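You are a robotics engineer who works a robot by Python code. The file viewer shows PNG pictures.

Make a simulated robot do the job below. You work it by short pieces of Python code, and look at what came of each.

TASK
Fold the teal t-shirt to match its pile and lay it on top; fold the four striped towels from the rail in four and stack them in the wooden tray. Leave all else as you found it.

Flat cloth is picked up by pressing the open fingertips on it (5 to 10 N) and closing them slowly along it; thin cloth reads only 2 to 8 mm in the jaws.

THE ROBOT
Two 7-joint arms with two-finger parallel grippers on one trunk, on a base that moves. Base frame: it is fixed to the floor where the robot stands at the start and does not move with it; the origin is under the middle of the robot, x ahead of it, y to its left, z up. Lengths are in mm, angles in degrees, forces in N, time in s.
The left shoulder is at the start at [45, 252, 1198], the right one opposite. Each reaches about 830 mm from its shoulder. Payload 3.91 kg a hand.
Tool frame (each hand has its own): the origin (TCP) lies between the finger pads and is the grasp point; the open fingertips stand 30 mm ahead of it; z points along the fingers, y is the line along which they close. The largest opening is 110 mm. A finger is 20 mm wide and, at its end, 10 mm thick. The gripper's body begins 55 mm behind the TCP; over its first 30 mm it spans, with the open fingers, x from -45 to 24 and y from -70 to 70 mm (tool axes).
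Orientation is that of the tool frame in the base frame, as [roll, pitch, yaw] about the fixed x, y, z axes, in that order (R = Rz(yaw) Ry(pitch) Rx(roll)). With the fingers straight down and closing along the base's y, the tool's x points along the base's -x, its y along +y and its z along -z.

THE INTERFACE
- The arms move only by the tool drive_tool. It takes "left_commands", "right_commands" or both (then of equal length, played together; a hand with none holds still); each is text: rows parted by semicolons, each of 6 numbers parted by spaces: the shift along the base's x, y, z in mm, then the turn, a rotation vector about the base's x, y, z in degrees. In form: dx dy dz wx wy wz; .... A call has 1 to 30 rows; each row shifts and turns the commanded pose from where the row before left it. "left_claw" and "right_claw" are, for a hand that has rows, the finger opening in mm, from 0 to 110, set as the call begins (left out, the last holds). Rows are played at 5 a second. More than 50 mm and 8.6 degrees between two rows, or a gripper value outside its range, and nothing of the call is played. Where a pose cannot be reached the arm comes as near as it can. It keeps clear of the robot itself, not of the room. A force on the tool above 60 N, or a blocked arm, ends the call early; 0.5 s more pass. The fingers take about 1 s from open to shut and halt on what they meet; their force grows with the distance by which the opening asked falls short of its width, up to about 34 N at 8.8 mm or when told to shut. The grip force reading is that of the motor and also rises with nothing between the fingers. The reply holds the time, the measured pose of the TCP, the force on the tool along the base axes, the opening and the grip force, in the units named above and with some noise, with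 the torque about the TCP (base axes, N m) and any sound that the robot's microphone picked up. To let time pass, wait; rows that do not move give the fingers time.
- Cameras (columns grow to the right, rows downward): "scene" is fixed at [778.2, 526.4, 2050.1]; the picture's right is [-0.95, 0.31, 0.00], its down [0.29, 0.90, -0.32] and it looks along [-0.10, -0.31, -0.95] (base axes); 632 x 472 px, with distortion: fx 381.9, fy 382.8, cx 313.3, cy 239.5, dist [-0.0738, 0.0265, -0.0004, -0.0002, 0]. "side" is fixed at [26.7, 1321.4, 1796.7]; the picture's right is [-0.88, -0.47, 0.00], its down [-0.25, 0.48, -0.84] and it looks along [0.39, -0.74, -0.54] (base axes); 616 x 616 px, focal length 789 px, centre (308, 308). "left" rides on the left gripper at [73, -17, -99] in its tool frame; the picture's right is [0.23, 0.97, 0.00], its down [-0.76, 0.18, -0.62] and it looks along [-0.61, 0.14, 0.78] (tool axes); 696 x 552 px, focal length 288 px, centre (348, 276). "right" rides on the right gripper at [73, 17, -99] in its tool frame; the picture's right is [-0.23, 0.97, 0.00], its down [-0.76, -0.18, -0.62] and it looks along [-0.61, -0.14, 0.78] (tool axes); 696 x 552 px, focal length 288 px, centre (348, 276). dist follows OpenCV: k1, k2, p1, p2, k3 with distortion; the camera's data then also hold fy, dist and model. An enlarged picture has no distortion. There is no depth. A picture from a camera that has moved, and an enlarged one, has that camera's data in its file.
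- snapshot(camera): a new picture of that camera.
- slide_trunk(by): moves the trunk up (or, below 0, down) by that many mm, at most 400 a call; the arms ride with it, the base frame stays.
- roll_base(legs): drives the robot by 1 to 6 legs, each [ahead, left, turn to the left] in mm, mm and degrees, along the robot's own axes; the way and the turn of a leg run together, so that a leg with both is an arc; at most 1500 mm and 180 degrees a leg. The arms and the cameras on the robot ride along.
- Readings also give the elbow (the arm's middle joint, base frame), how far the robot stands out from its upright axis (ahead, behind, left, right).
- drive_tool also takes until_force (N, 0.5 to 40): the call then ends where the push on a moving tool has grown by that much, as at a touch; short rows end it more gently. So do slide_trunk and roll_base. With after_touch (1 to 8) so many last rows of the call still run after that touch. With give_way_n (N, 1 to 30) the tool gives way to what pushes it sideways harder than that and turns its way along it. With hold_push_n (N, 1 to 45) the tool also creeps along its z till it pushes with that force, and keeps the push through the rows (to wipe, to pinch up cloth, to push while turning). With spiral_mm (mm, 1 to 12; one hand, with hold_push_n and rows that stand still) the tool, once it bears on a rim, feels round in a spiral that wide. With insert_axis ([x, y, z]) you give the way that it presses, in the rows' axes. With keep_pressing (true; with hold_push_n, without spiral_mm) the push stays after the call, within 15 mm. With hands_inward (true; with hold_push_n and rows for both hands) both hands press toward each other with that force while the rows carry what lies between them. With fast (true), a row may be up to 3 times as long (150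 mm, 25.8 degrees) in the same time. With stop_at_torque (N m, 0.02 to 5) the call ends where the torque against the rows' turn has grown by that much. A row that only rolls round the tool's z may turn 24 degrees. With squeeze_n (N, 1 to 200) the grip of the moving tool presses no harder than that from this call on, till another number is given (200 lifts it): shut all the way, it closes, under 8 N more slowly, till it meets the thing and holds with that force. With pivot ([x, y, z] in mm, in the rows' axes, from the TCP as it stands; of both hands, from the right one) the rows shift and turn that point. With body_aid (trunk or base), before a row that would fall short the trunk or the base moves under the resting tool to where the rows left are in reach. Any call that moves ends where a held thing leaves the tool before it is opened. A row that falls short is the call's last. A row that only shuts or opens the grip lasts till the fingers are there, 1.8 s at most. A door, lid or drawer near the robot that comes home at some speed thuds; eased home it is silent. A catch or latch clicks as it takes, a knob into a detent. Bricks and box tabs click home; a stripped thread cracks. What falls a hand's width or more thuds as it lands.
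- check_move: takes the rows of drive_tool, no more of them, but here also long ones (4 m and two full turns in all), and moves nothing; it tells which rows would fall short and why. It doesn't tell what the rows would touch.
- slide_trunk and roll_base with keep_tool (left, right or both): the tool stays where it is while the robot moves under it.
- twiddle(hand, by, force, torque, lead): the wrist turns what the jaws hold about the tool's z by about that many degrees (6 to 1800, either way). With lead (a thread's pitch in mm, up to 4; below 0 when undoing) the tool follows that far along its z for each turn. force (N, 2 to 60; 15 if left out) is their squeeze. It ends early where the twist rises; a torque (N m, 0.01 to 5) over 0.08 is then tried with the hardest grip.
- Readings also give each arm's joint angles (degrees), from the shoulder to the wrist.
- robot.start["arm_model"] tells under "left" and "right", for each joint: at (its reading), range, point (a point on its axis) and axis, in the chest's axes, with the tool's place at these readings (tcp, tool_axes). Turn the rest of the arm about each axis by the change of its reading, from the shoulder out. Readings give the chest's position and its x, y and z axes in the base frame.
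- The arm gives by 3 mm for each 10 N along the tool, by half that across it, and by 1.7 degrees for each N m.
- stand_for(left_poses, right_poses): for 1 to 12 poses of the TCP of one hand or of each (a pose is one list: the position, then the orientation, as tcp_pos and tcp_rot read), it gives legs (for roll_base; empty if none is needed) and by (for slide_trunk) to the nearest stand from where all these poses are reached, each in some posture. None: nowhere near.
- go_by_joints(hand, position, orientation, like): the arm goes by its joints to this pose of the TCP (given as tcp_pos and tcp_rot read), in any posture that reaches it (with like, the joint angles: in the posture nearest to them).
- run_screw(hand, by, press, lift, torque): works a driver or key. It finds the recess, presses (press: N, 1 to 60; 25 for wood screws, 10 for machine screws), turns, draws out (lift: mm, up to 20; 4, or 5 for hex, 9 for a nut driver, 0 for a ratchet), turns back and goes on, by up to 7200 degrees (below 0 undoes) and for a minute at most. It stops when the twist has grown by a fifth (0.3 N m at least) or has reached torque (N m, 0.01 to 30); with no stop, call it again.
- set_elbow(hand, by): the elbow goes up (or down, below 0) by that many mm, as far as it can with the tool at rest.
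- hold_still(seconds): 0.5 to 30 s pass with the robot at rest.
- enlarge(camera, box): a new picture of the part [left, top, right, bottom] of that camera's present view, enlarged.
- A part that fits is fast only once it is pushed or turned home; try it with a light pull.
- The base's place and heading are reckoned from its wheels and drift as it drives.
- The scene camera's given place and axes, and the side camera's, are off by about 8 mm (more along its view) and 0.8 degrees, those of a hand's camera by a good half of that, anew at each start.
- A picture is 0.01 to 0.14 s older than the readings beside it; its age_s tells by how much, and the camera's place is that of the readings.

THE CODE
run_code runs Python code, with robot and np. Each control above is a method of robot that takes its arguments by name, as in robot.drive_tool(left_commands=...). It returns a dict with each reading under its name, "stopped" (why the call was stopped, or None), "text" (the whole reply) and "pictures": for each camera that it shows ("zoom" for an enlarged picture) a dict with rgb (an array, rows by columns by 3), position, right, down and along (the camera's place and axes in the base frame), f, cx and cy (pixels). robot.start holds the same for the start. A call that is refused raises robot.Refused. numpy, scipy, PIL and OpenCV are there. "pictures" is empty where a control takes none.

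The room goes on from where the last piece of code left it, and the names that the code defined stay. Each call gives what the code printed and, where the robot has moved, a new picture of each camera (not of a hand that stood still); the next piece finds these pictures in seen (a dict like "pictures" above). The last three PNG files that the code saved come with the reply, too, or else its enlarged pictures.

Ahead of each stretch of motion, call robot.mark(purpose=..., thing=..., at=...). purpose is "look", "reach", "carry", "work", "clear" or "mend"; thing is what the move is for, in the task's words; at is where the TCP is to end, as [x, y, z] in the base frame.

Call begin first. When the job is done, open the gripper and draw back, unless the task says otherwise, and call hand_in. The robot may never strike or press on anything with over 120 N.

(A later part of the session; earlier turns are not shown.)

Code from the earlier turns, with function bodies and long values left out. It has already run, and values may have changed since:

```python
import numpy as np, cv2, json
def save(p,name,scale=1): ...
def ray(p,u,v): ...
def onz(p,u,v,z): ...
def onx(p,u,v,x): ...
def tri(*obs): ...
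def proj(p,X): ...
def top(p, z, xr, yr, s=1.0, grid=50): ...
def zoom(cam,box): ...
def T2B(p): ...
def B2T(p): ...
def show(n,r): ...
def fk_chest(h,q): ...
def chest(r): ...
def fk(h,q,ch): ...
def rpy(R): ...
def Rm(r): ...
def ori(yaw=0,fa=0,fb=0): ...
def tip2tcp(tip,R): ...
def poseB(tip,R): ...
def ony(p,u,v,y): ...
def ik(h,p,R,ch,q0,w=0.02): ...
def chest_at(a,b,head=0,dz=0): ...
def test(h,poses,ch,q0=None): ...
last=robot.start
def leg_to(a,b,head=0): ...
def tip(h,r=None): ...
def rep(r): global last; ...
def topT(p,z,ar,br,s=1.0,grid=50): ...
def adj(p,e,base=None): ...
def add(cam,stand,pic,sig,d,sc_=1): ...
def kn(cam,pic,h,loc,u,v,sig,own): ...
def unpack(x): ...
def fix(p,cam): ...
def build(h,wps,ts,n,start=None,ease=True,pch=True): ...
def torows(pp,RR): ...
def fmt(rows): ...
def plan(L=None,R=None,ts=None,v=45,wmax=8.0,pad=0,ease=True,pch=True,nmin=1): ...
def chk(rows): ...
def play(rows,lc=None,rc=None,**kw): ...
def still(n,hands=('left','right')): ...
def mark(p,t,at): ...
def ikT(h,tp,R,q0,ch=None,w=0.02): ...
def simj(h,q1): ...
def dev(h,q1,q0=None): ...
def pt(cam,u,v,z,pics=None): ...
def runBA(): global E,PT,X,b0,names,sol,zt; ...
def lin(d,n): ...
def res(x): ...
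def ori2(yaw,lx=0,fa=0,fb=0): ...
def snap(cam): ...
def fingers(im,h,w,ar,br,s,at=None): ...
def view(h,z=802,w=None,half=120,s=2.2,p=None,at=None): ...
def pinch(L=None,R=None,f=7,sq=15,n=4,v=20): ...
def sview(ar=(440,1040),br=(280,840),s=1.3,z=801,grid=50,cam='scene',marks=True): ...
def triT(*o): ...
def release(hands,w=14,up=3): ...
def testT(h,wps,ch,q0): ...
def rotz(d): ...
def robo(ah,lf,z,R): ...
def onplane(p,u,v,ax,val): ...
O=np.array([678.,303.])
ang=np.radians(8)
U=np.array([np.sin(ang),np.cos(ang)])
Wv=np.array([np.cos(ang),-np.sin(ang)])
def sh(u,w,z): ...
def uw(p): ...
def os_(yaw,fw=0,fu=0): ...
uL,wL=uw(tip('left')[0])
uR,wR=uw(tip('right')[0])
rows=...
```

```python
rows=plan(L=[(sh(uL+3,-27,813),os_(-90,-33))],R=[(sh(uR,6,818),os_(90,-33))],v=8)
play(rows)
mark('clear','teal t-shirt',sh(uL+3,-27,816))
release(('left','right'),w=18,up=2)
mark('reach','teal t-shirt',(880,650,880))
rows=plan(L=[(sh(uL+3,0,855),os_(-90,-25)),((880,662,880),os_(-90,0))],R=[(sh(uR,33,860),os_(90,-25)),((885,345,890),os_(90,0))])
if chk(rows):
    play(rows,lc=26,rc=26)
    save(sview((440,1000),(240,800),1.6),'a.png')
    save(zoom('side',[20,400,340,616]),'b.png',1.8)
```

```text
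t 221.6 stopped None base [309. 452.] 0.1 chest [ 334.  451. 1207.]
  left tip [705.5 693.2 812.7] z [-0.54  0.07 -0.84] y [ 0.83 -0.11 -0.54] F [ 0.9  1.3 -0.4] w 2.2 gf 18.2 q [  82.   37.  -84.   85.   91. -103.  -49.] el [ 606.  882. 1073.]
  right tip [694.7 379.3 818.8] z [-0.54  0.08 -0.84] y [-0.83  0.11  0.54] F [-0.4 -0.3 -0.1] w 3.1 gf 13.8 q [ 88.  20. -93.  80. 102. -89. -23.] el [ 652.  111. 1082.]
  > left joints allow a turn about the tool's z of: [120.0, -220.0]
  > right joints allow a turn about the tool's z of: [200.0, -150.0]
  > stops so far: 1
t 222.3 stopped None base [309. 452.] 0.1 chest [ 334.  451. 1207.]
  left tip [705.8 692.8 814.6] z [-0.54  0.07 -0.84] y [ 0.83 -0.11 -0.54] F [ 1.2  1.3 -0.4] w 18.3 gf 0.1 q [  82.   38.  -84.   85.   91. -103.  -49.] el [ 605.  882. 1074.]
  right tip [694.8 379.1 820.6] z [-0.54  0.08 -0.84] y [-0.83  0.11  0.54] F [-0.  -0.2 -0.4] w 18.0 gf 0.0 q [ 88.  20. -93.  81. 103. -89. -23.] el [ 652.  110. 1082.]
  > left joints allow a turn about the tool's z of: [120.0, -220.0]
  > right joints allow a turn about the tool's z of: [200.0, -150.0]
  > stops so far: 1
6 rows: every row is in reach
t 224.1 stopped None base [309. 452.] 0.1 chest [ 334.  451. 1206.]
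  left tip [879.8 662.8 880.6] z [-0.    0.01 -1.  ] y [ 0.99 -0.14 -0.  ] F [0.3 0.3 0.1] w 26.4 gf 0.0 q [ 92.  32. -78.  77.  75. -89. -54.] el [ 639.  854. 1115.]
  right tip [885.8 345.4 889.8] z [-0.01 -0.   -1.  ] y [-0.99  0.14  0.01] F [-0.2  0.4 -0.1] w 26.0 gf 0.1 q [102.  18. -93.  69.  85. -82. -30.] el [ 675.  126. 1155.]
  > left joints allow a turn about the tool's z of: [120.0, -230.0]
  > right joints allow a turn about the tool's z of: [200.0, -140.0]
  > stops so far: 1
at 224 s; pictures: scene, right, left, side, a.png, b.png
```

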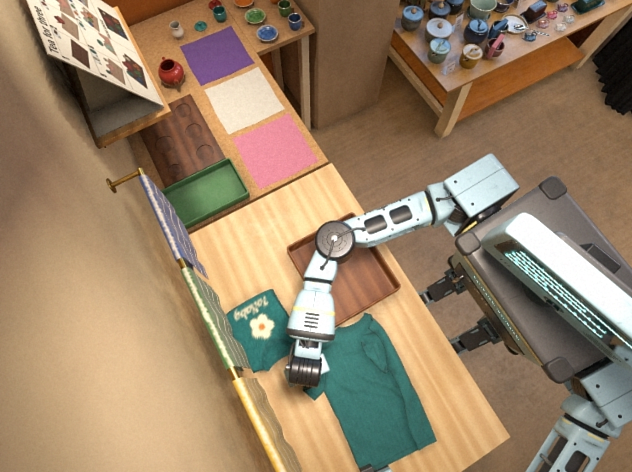

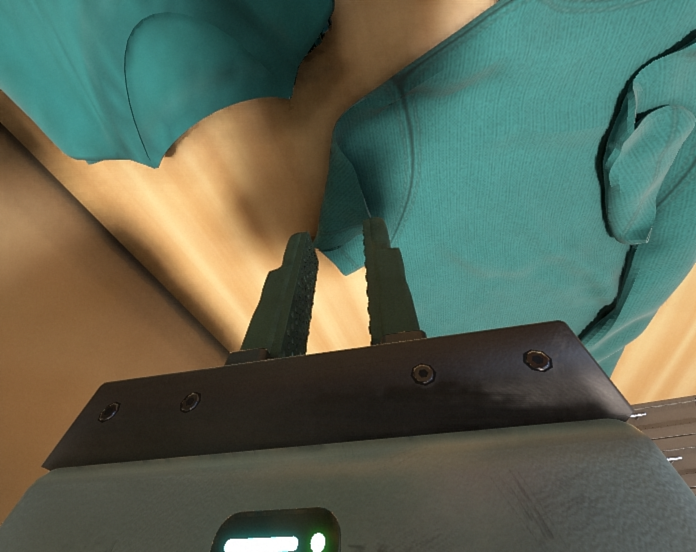

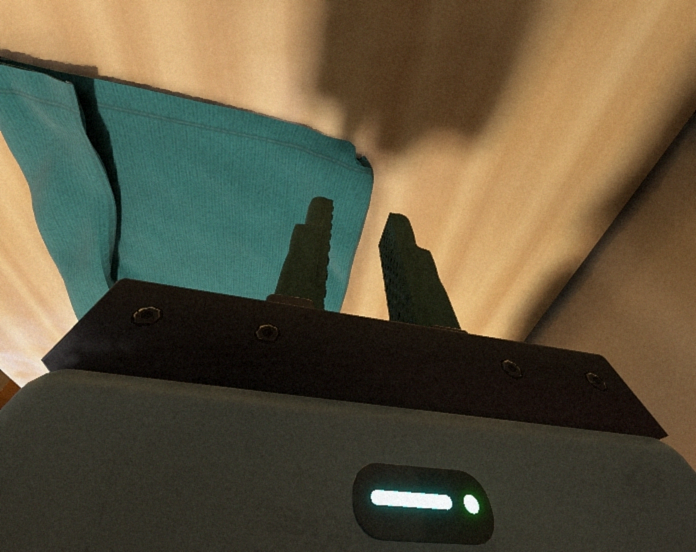

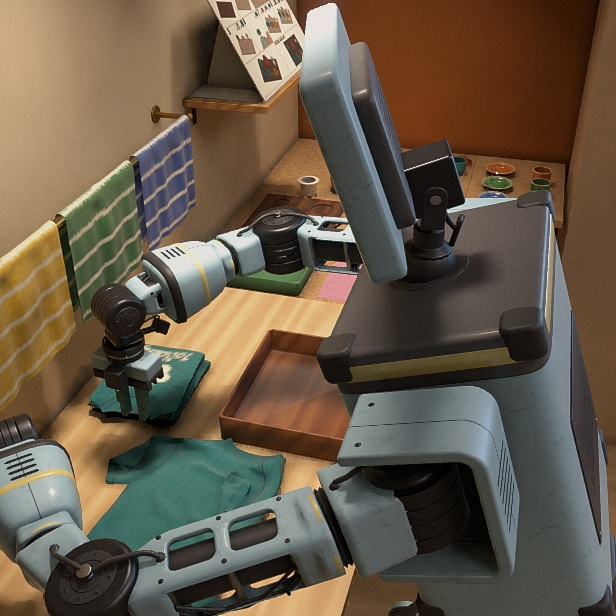

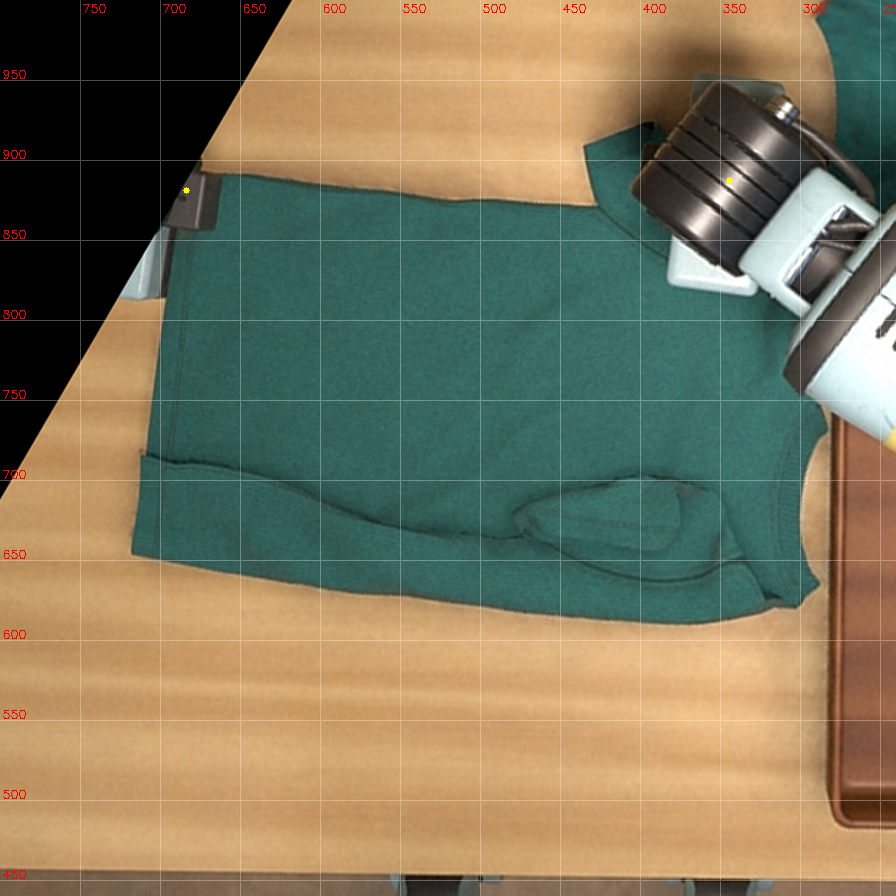

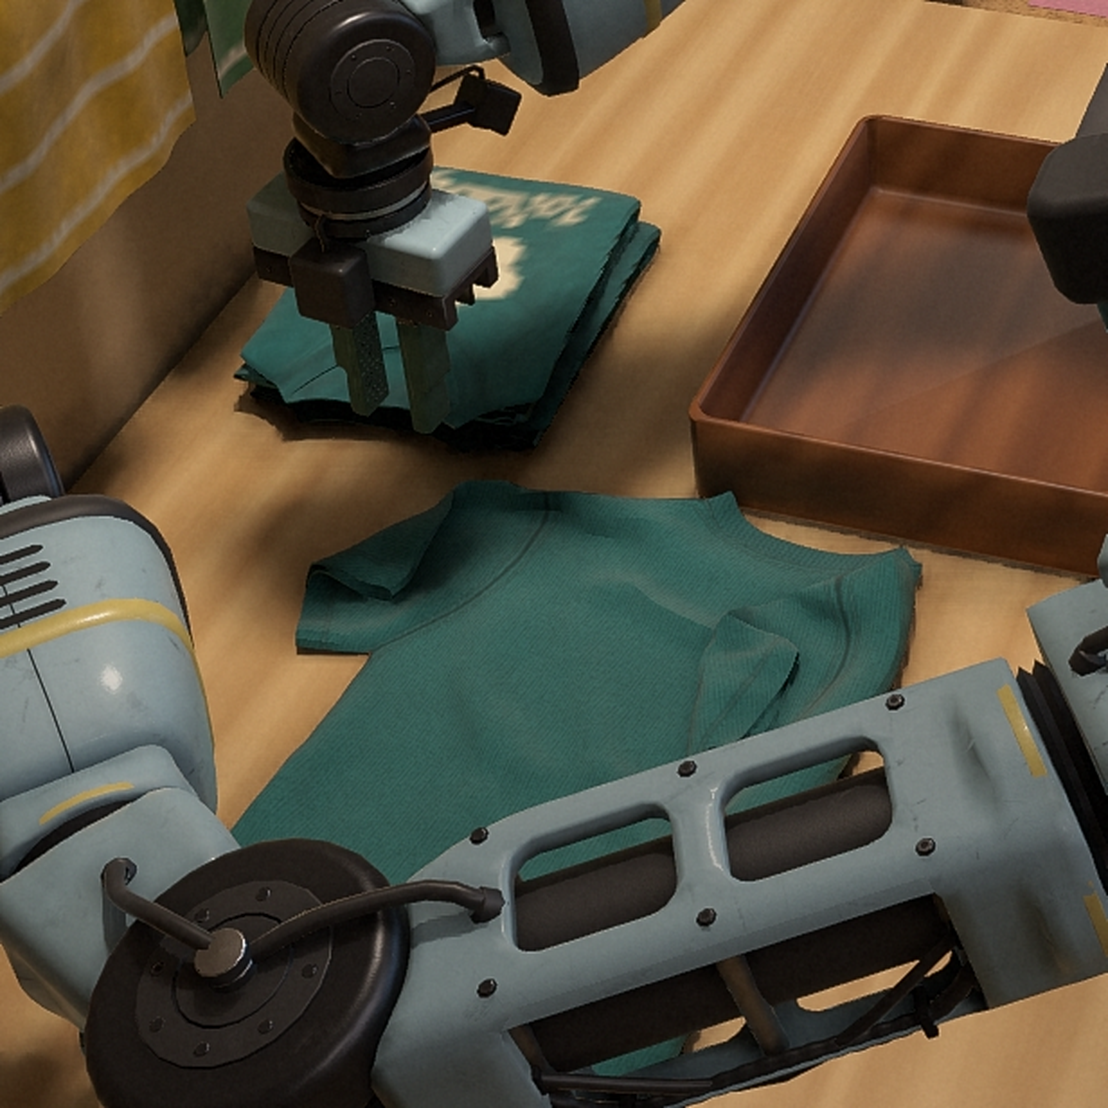

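```python
ps=fix(zoom('side',[90,425,170,505]),'side');pr=fix(zoom('right',[280,100,420,290]),'right')
save(ps,'a.png',1.5);save(pr,'b.png',1.5)
save(np.hstack([view('left',803,half=70,s=4),view('right',808,half=70,s=4)]),'c.png')
print(ps['rgb'].shape,pr['rgb'].shape)
```

```text
(616, 616, 3) (552, 696, 3)
at 224 s; pictures: a.png, b.png, c.png
```

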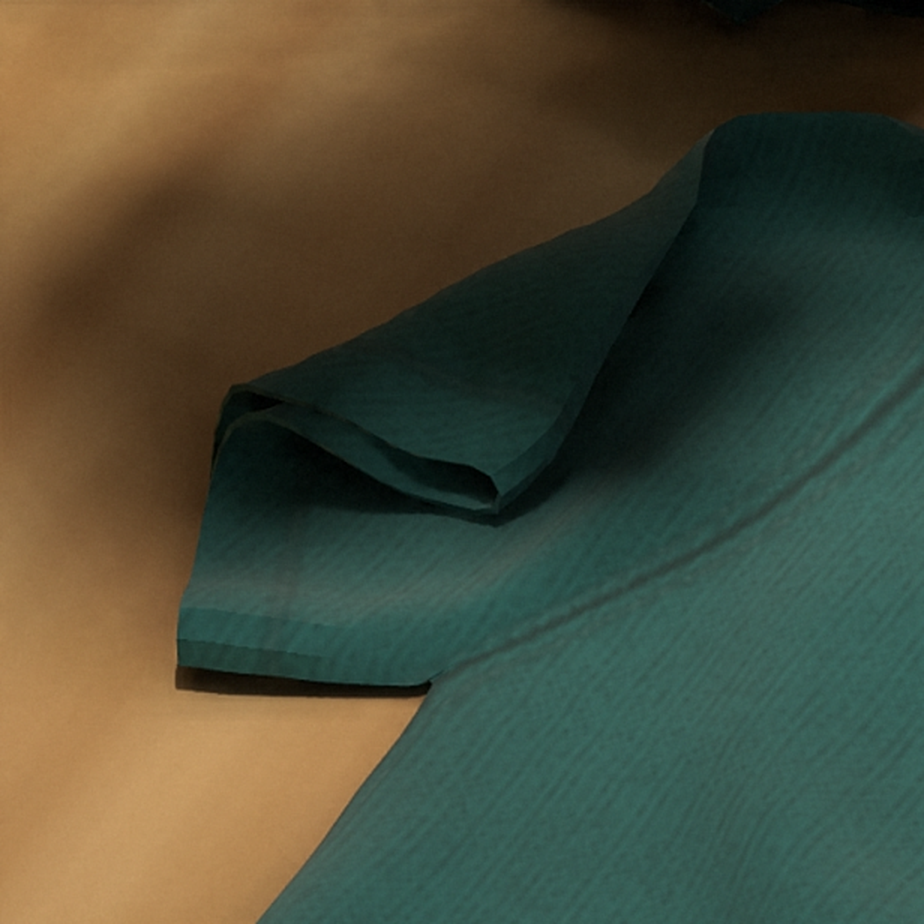

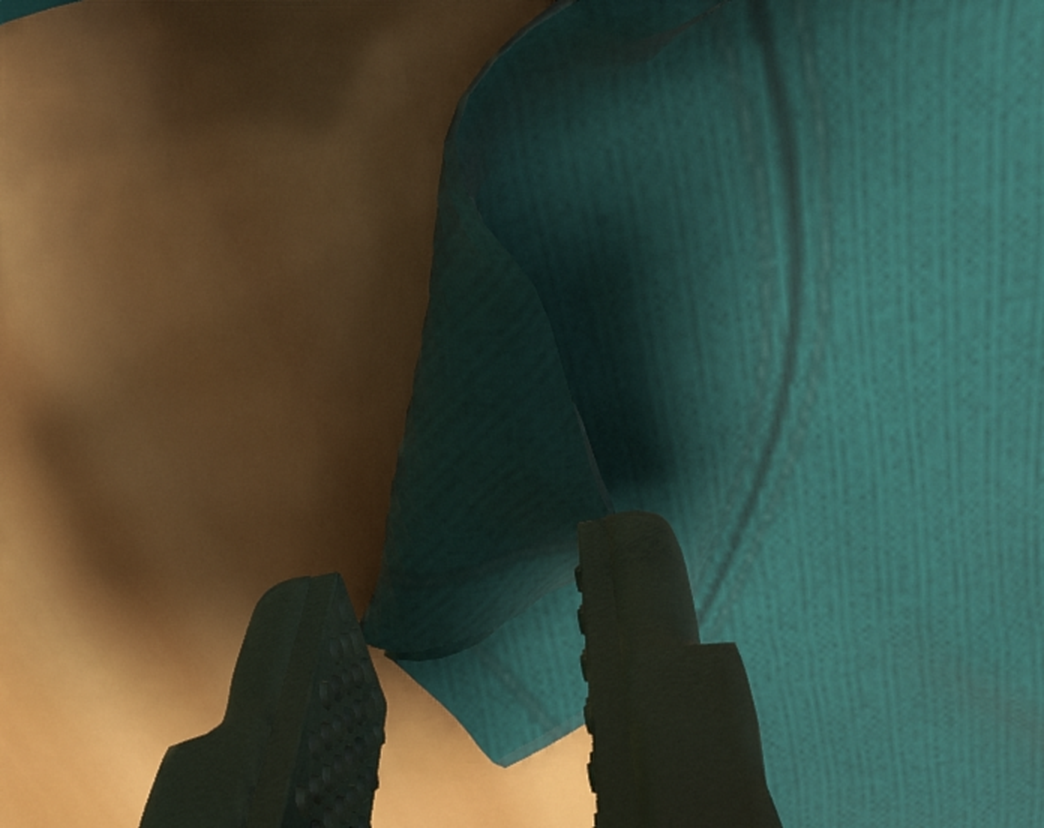

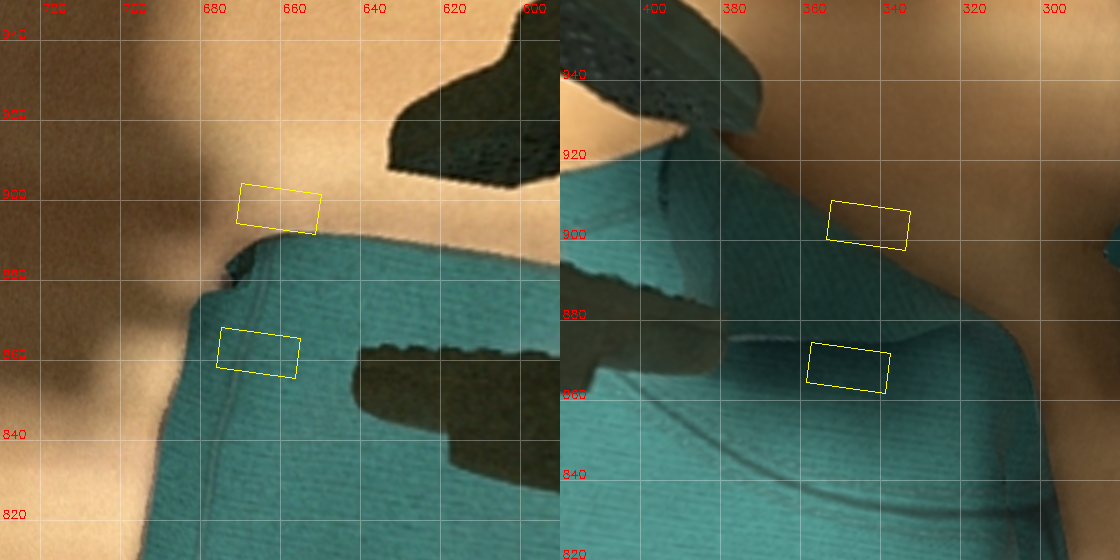

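```python
mark('reach','teal t-shirt',(879,659,802))
rows=plan(L=[((879,659,825),os_(-90)),((879,659,805),os_(-90))],R=[((883,370,835),ori(88)),((883,372,804.5),ori(88))],v=25)
if chk(rows):
    play(rows)
    rep(robot.drive_tool(left_commands=fmt(np.zeros((4,6))),hold_push_n=7))
    save(view('right',808,half=70,s=5),'a.png')
    save(zoom('side',[90,405,190,505]),'b.png',1.3)
```

```text
5 rows: every row is in reach
t 225.6 stopped None base [309. 452.] 0.1 chest [ 334.  451. 1206.]
  left tip [879.8 659.3 804.5] z [ 0.  0. -1.] y [ 0.99 -0.14  0.  ] F [0.  0.5 0.4] w 26.4 gf 0.0 q [ 86.  29. -81.  71.  72. -81. -56.] el [ 635.  839. 1083.]
  right tip [882.6 372.  804. ] z [ 0. -0. -1.] y [-1.    0.04 -0.  ] F [-0.2  0.1  0.6] w 26.0 gf 0.1 q [ 94.  11. -95.  60.  80. -75. -37.] el [ 671.  163. 1107.]
  > left joints allow a turn about the tool's z of: [110.0, -280.0]
  > right joints allow a turn about the tool's z of: [210.0, -130.0]
  > stops so far: 1
t 226.7 stopped None base [309. 452.] 0.1 chest [ 334.  451. 1206.]
  left tip [879.5 659.2 801.9] z [ 0. -0. -1.] y [ 0.99 -0.14  0.  ] F [-0.3  0.7  7.4] w 26.4 gf 0.2 q [ 86.  29. -81.  71.  72. -80. -56.] el [ 636.  838. 1082.]
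  right tip [882.3 371.9 804. ] z [ 0. -0. -1.] y [-1.    0.04 -0.  ] F [-0.1  0.1  0.6] w 26.0 gf 0.0 q [ 94.  11. -95.  60.  80. -75. -37.] el [ 671.  163. 1106.]
  > left joints allow a turn about the tool's z of: [110.0, -280.0]
  > stops so far: 1
at 227 s; pictures: scene, right, left, side, a.png, b.png
```

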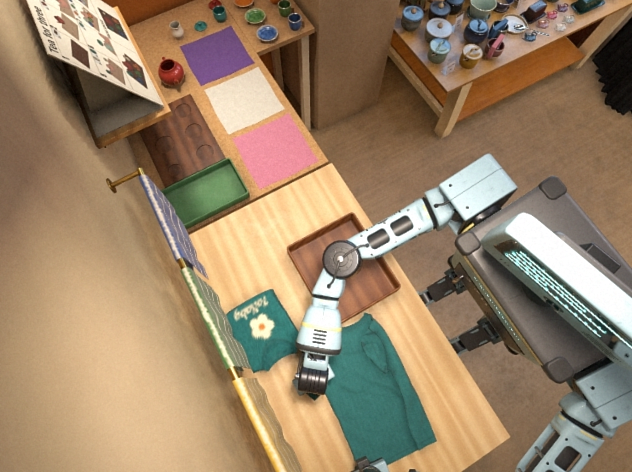

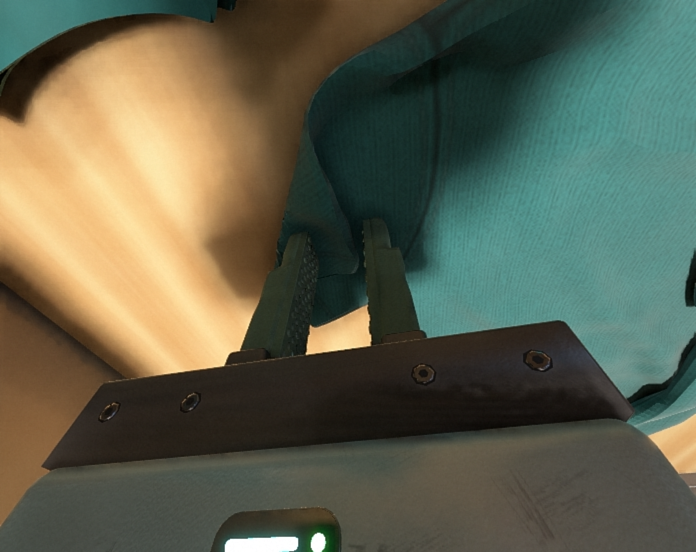

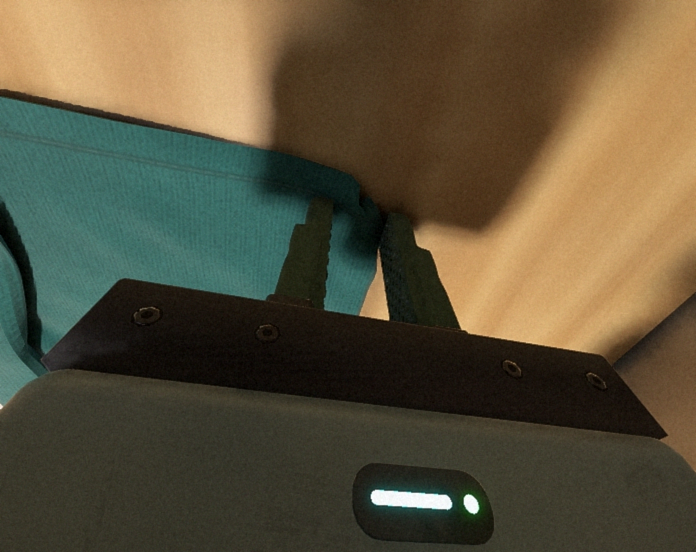

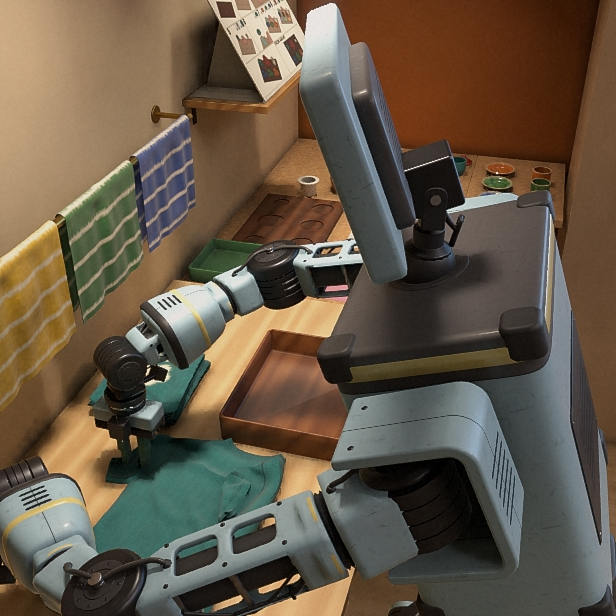

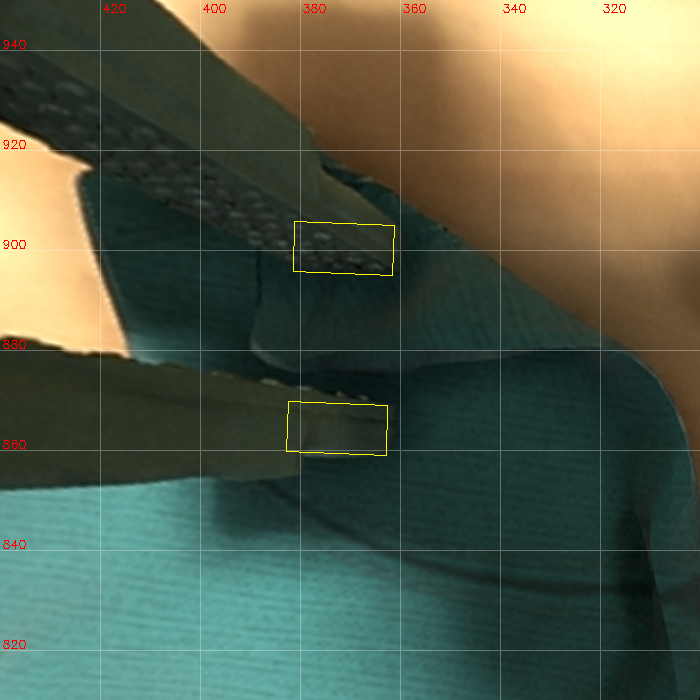

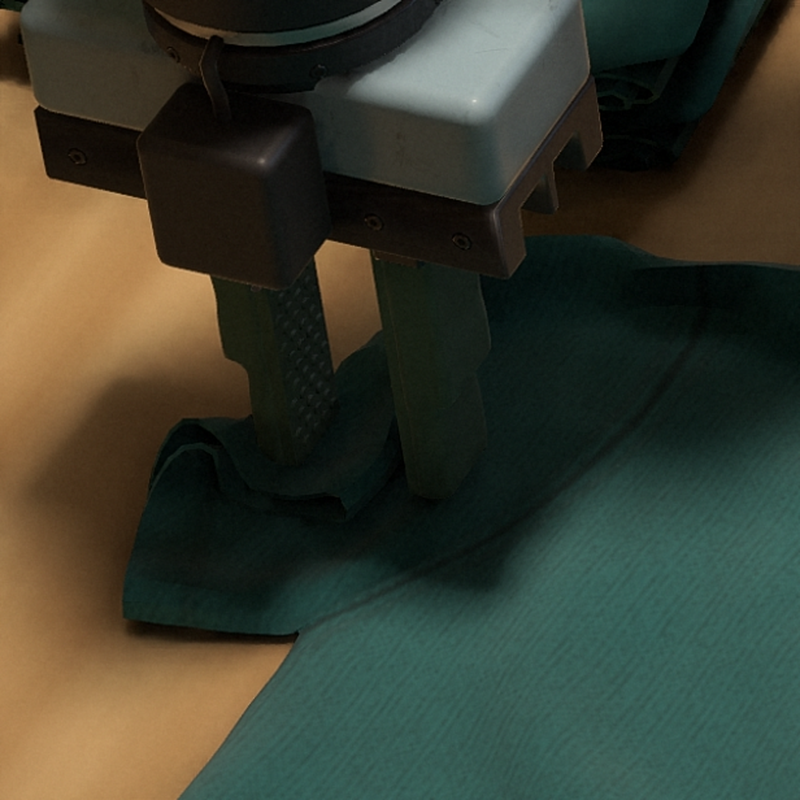

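```python
play(still(3),0,0,squeeze_n=15)
uL,wL=uw(tip('left')[0]);uR,wR=uw(tip('right')[0]);print(uL,wL,uR,wR)
mark('work','teal t-shirt',sh(uL,46,816))
rows=plan(L=[(sh(uL,wL-8,820),os_(-90,5)),(sh(uL,98,845),os_(-90,18)),(sh(uL+2,48,818),os_(-90,30))],
          R=[(sh(uR+2,wR-16,840),os_(93,6)),(sh(uR+6,90,890),os_(90,18)),(sh(uR+8,-25,840),os_(90,32))],v=25)
if last['left_grip_width']>1 and 1<last['right_grip_width']<3.2 and chk(rows):
    play(rows)
    save(sview((540,1000),(240,800),1.8),'a.png')
    save(np.hstack([view('left',805,half=110,s=2.6),view('right',805,half=130,s=2.2)]),'b.png')
```

```text
t 229.4 stopped None base [309. 452.] 0.1 chest [ 333.  451. 1207.]
  left tip [879.3 658.5 802. ] z [-0.   -0.01 -1.  ] y [ 0.99 -0.15  0.  ] F [-0.2  0.9  6.2] w 2.6 gf 13.6 q [ 86.  29. -81.  70.  72. -80. -57.] el [ 635.  838. 1082.]
  right tip [882.5 371.2 804.5] z [ 0.01 -0.   -1.  ] y [-1.    0.04 -0.01] F [-0.2  0.2 -0.1] w 2.4 gf 14.2 q [ 94.  11. -96.  60.  81. -74. -37.] el [ 671.  162. 1110.]
  > left joints allow a turn about the tool's z of: [110.0, -280.0]
  > right joints allow a turn about the tool's z of: [210.0, -130.0]
  > stops so far: 1
380.0 150.0 96.0 193.0
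13 rows: every row is in reach
t 232.4 stopped None base [309. 452.] 0.1 chest [ 334.  451. 1207.]
  left tip [778.2 675.3 814.4] z [ 0.5  -0.07 -0.87] y [ 0.86 -0.12  0.5 ] F [ 0.5 -0.9  0.3] w 2.4 gf 14.1 q [ 73.  55. -84. 120.  31. -67. -22.] el [ 530.  957. 1072.]
  right tip [668.1 410.5 840. ] z [ 0.52 -0.07 -0.85] y [-0.84  0.12 -0.53] F [0.1 0.4 0.1] w 2.4 gf 14.5 q [  95.   13. -113.  125.   37.  -97.   37.] el [ 668.  149. 1104.]
  > left joints allow a turn about the tool's z of: [190.0, -270.0]
  > right joints allow a turn about the tool's z of: [220.0, -150.0]
  > stops so far: 1
at 233 s; pictures: scene, right, left, side, a.png, b.png
```

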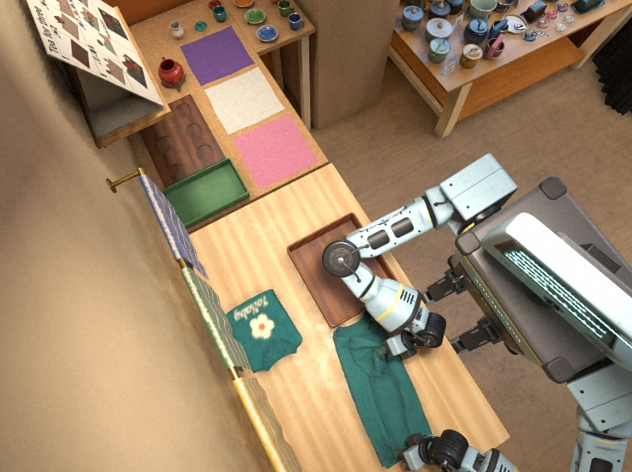

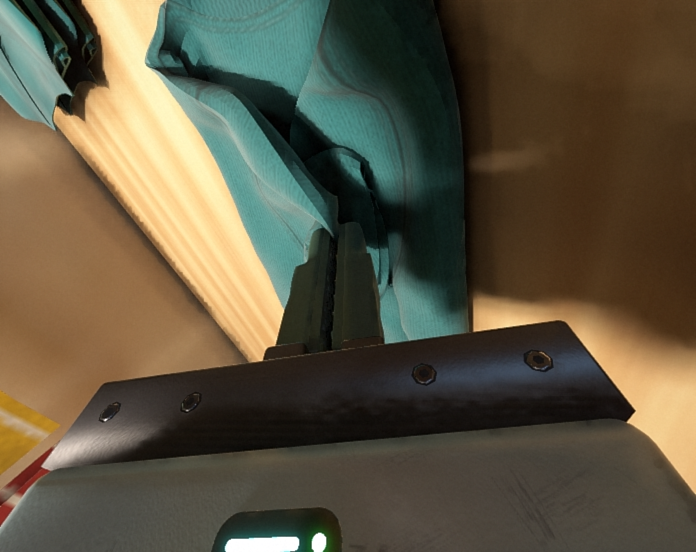

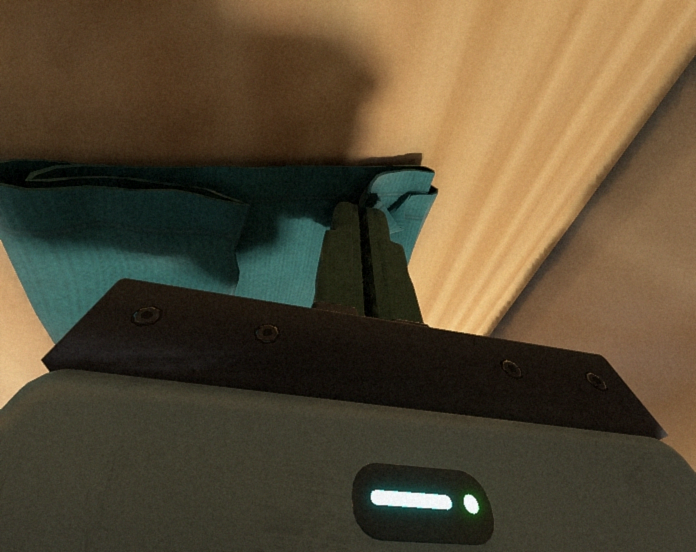

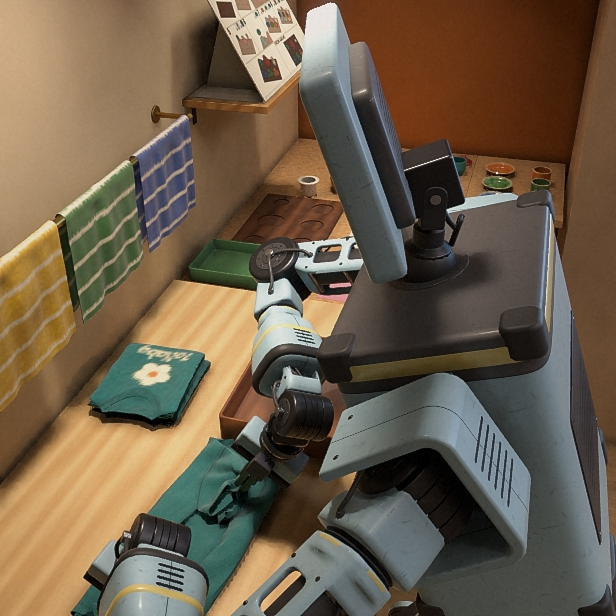

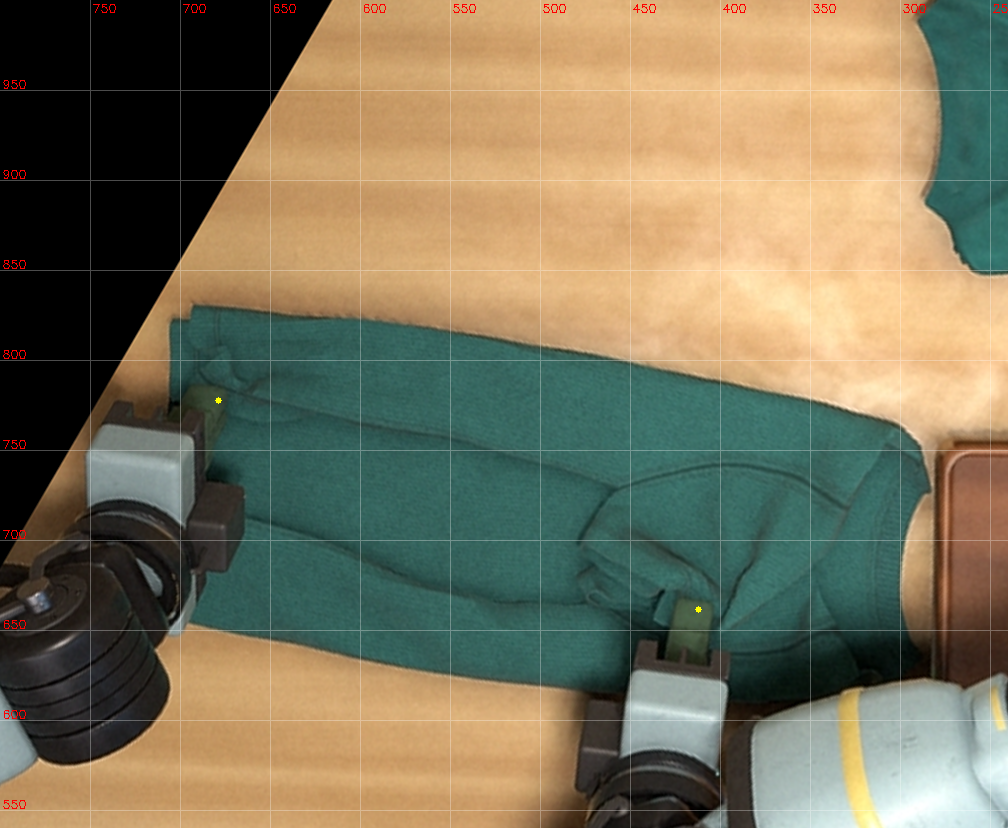

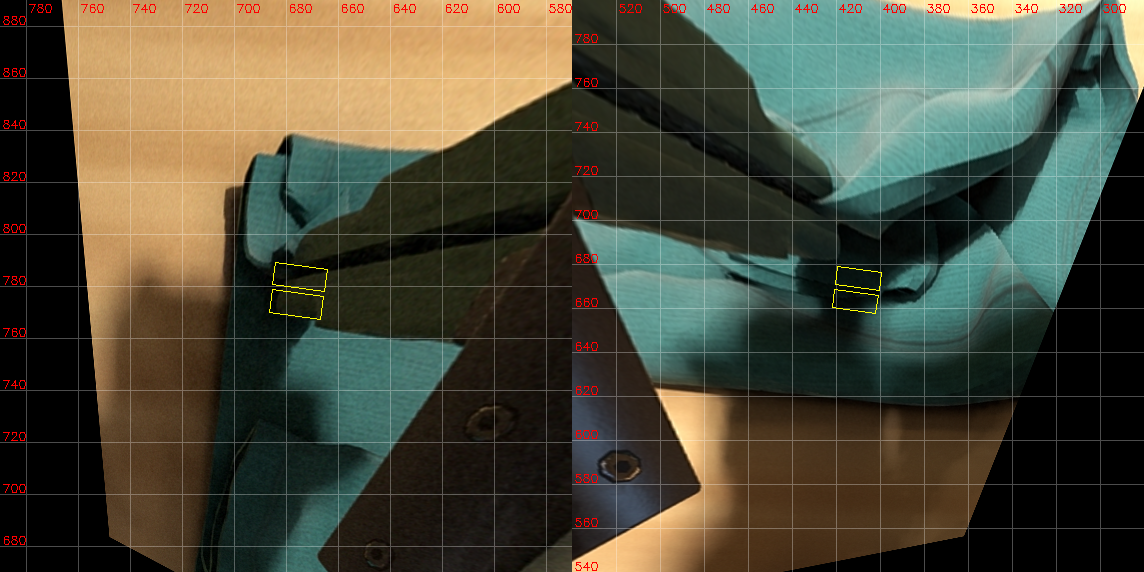

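```python
play(plan(L=[(sh(uL+2,44,813),os_(-90,33))],R=[(sh(uR+8,-27,826),os_(90,34))],v=8))
mark('clear','teal t-shirt',sh(uL+2,44,816))
release(('left','right'),w=18,up=2)
mark('reach','teal t-shirt',sh(396,12,825))
rows=plan(L=[(sh(uL+6,22,855),os_(-100,24)),(sh(398,10,850),os_(-160,4)),(sh(398,10,828),os_(-180,0))],
          R=[(sh(uR+8,-52,870),os_(85,28)),((615,370,900),os_(30,12)),((615,350,900),os_(0,10))])
if chk(rows):
    play(rows,lc=24,rc=26)
    save(sview((540,1000),(240,800),1.8),'a.png')
    save(view('left',803,half=110,s=3.6),'b.png')
```

```text
t 233.6 stopped None base [309. 452.] 0.1 chest [ 334.  451. 1207.]
  left tip [774.9 674.6 812.9] z [ 0.54 -0.08 -0.84] y [ 0.83 -0.12  0.55] F [ 0.4 -0.6  0.2] w 2.4 gf 13.9 q [ 71.  56. -84. 122.  26. -65. -20.] el [ 521.  960. 1068.]
  right tip [666.  409.5 825.4] z [ 0.55 -0.08 -0.83] y [-0.82  0.12 -0.55] F [ 0.2  0.2 -0.1] w 2.4 gf 14.0 q [  93.   12. -115.  124.   33.  -98.   38.] el [ 666.  157. 1093.]
  > left joints allow a turn about the tool's z of: [190.0, -270.0]
  > right joints allow a turn about the tool's z of: [210.0, -140.0]
  > stops so far: 1
t 235.0 stopped None base [309. 452.] 0.1 chest [ 334.  451. 1207.]
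  left tip [774.7 674.8 815.2] z [ 0.54 -0.08 -0.84] y [ 0.83 -0.12  0.55] F [ 0.4 -0.7  0.2] w 18.5 gf 0.0 q [ 71.  56. -84. 122.  26. -65. -20.] el [ 521.  961. 1069.]
  right tip [665.5 408.8 827.6] z [ 0.55 -0.08 -0.83] y [-0.82  0.12 -0.55] F [0.4 0.3 0.1] w 18.5 gf 0.0 q [  93.   12. -115.  124.   34.  -98.   38.] el [ 666.  155. 1094.]
  > left joints allow a turn about the tool's z of: [190.0, -270.0]
  > right joints allow a turn about the tool's z of: [210.0, -140.0]
  > stops so far: 1
15 rows: every row is in reach
t 238.6 stopped None base [309. 452.] 0.1 chest [ 334.  452. 1206.]
  left tip [743.1 695.4 827.4] z [ 0. -0. -1.] y [-0.14 -0.99  0.  ] F [0.1 0.2 0. ] w 24.4 gf 0.0 q [  91.   51.  -94.  110.   72.  -77. -127.] el [ 574.  943. 1124.]
  right tip [615.1 350.5 899.6] z [ 0.18 -0.03 -0.98] y [ 0.14  0.99 -0.  ] F [-0.6  0.5  0. ] w 25.5 gf 0.1 q [  90.   31.  -91.  138.   61. -100.  113.] el [ 635.   55. 1098.]
  > left joints allow a turn about the tool's z of: [40.0, -320.0]
  > right joints allow a turn about the tool's z of: [70.0, -320.0]
  > stops so far: 1
at 239 s; pictures: scene, right, left, side, a.png, b.png
```

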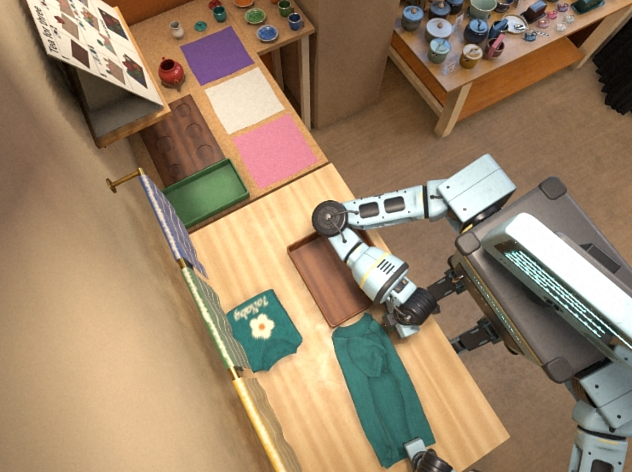

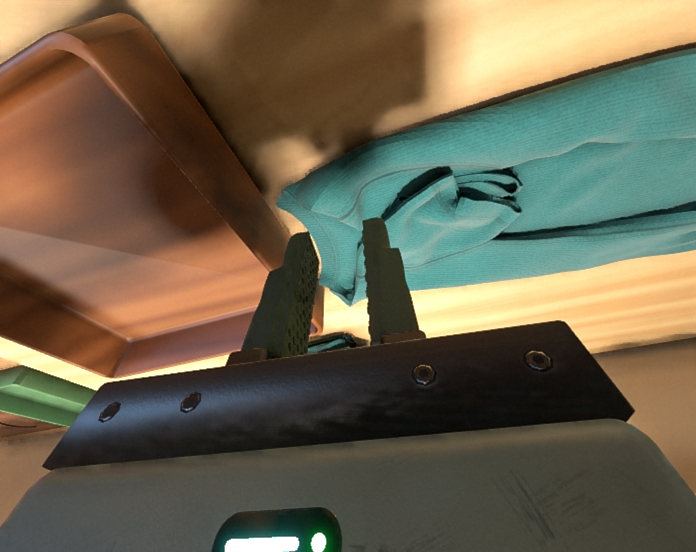

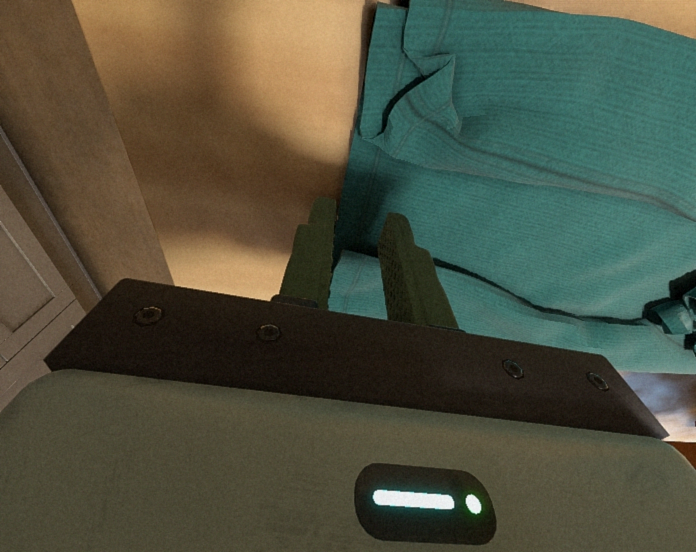

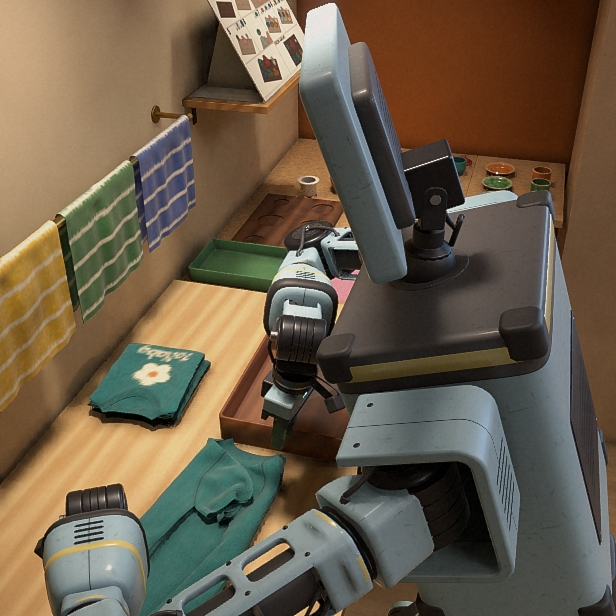

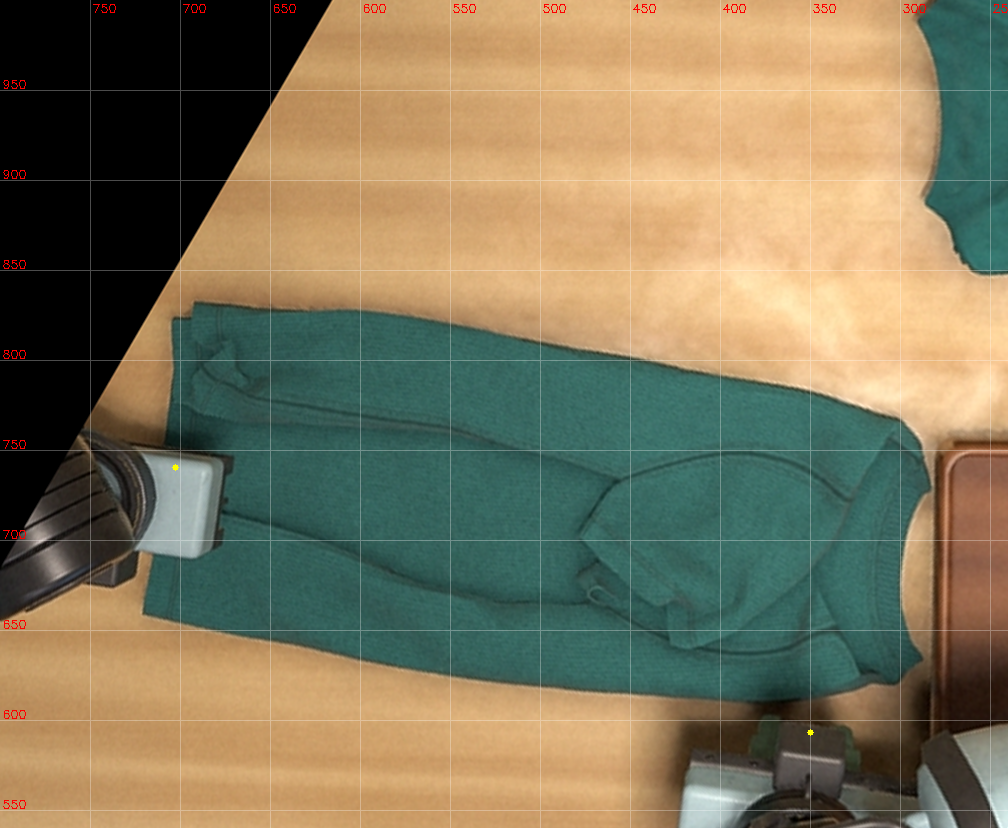

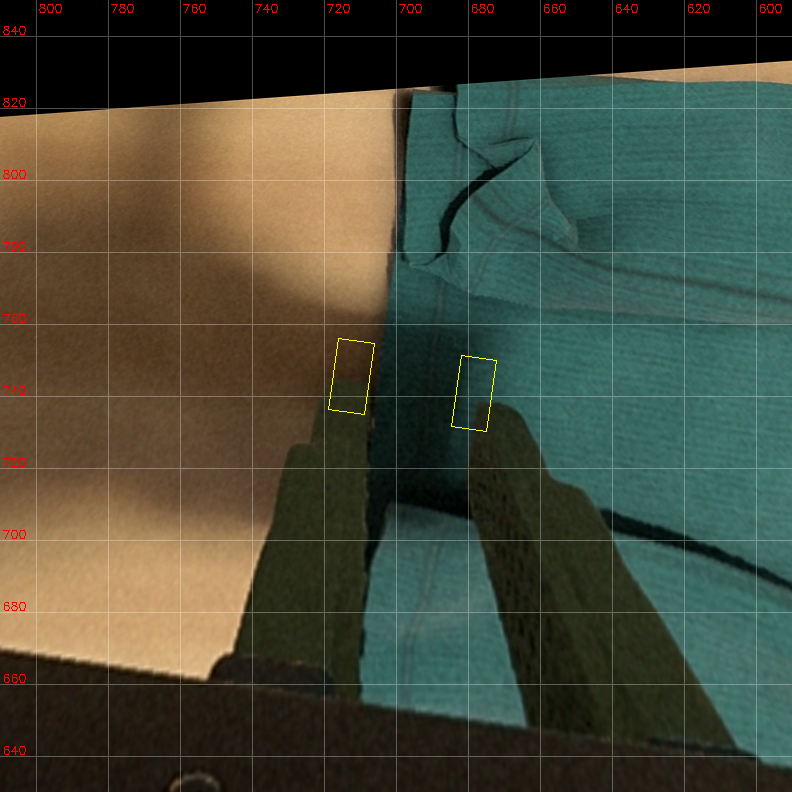

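```python
pinch(L=[((742,693,805),os_(-180))],f=7,sq=15)
u0,w0=uw(tip('left')[0])
mark('work','teal t-shirt',sh(u0+62,w0,808))
rows=plan(L=[(sh(u0+8,w0,810),os_(-180,0,-5)),(sh(u0+62,w0,809),os_(-180,0,-25))],v=14)
if last['left_grip_width']>1 and chk(rows):
    play(rows)
    save(sview((540,1000),(240,800),1.8),'a.png')
```

```text
t 239.4 stopped None base [309. 452.] 0.1 chest [ 334.  451. 1205.]
  left tip [742.5 694.  805.1] z [-0.  0. -1.] y [-0.14 -0.99 -0.  ] F [ 0.1  0.3 -0.1] w 24.4 gf 0.1 q [  90.   50.  -96.  108.   71.  -74. -126.] el [ 578.  937. 1117.]
  right tip [615.3 350.3 899.9] z [ 0.17 -0.03 -0.98] y [ 0.14  0.99 -0.  ] F [-0.2  0.5  0. ] w 25.5 gf 0.0 q [  90.   31.  -90.  138.   62. -100.  113.] el [ 636.   54. 1097.]
  > left joints allow a turn about the tool's z of: [50.0, -330.0]
  > stops so far: 1
t 240.4 stopped None base [309. 452.] 0.1 chest [ 333.  451. 1205.]
  left tip [742.4 693.4 801.1] z [-0. -0. -1.] y [-0.14 -0.99  0.  ] F [-0.2  1.4  7.4] w 24.2 gf 0.1 q [  90.   50.  -96.  107.   71.  -74. -127.] el [ 578.  936. 1115.]
  right tip [614.6 350.3 899.7] z [ 0.17 -0.03 -0.98] y [ 0.14  0.99 -0.  ] F [-0.1  0.3  0.2] w 25.5 gf 0.1 q [  90.   31.  -90.  138.   62. -100.  113.] el [ 636.   54. 1097.]
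  > left joints allow a turn about the tool's z of: [50.0, -330.0]
  > stops so far: 1
t 242.4 stopped None base [309. 452.] 0.1 chest [ 334.  451. 1205.]
  left tip [742.7 692.5 801. ] z [ 0. -0. -1.] y [-0.14 -0.99  0.  ] F [-0.3 -1.   6.4] w 3.3 gf 14.7 q [  90.   50.  -96.  107.   71.  -74. -127.] el [ 578.  936. 1115.]
  right tip [614.5 350.1 899.6] z [ 0.17 -0.03 -0.98] y [ 0.14  0.99 -0.  ] F [-0.1  0.4  0.1] w 25.5 gf 0.1 q [  90.   31.  -90.  138.   62. -100.  113.] el [ 636.   54. 1097.]
  > left joints allow a turn about the tool's z of: [50.0, -330.0]
  > stops so far: 1
7 rows: every row is in reach
t 244.2 stopped None base [309. 452.] 0.1 chest [ 334.  451. 1205.]
  left tip [751.1 755.4 806.5] z [-0.06 -0.42 -0.91] y [-0.12 -0.9   0.42] F [ 0.6 -0.2 -0.4] w 3.3 gf 14.1 q [  82.   63.  -87.   95.  101.  -61. -164.] el [ 513.  986. 1118.]
  right tip [614.7 350.4 899.7] z [ 0.17 -0.03 -0.98] y [ 0.14  0.99 -0.  ] F [0.  0.5 0.1] w 25.5 gf 0.1 q [  90.   31.  -90.  138.   62. -100.  113.] el [ 636.   54. 1097.]
  > left joints allow a turn about the tool's z of: [0.0, -340.0]
  > stops so far: 1
at 244 s; pictures: scene, left, side, a.png
```

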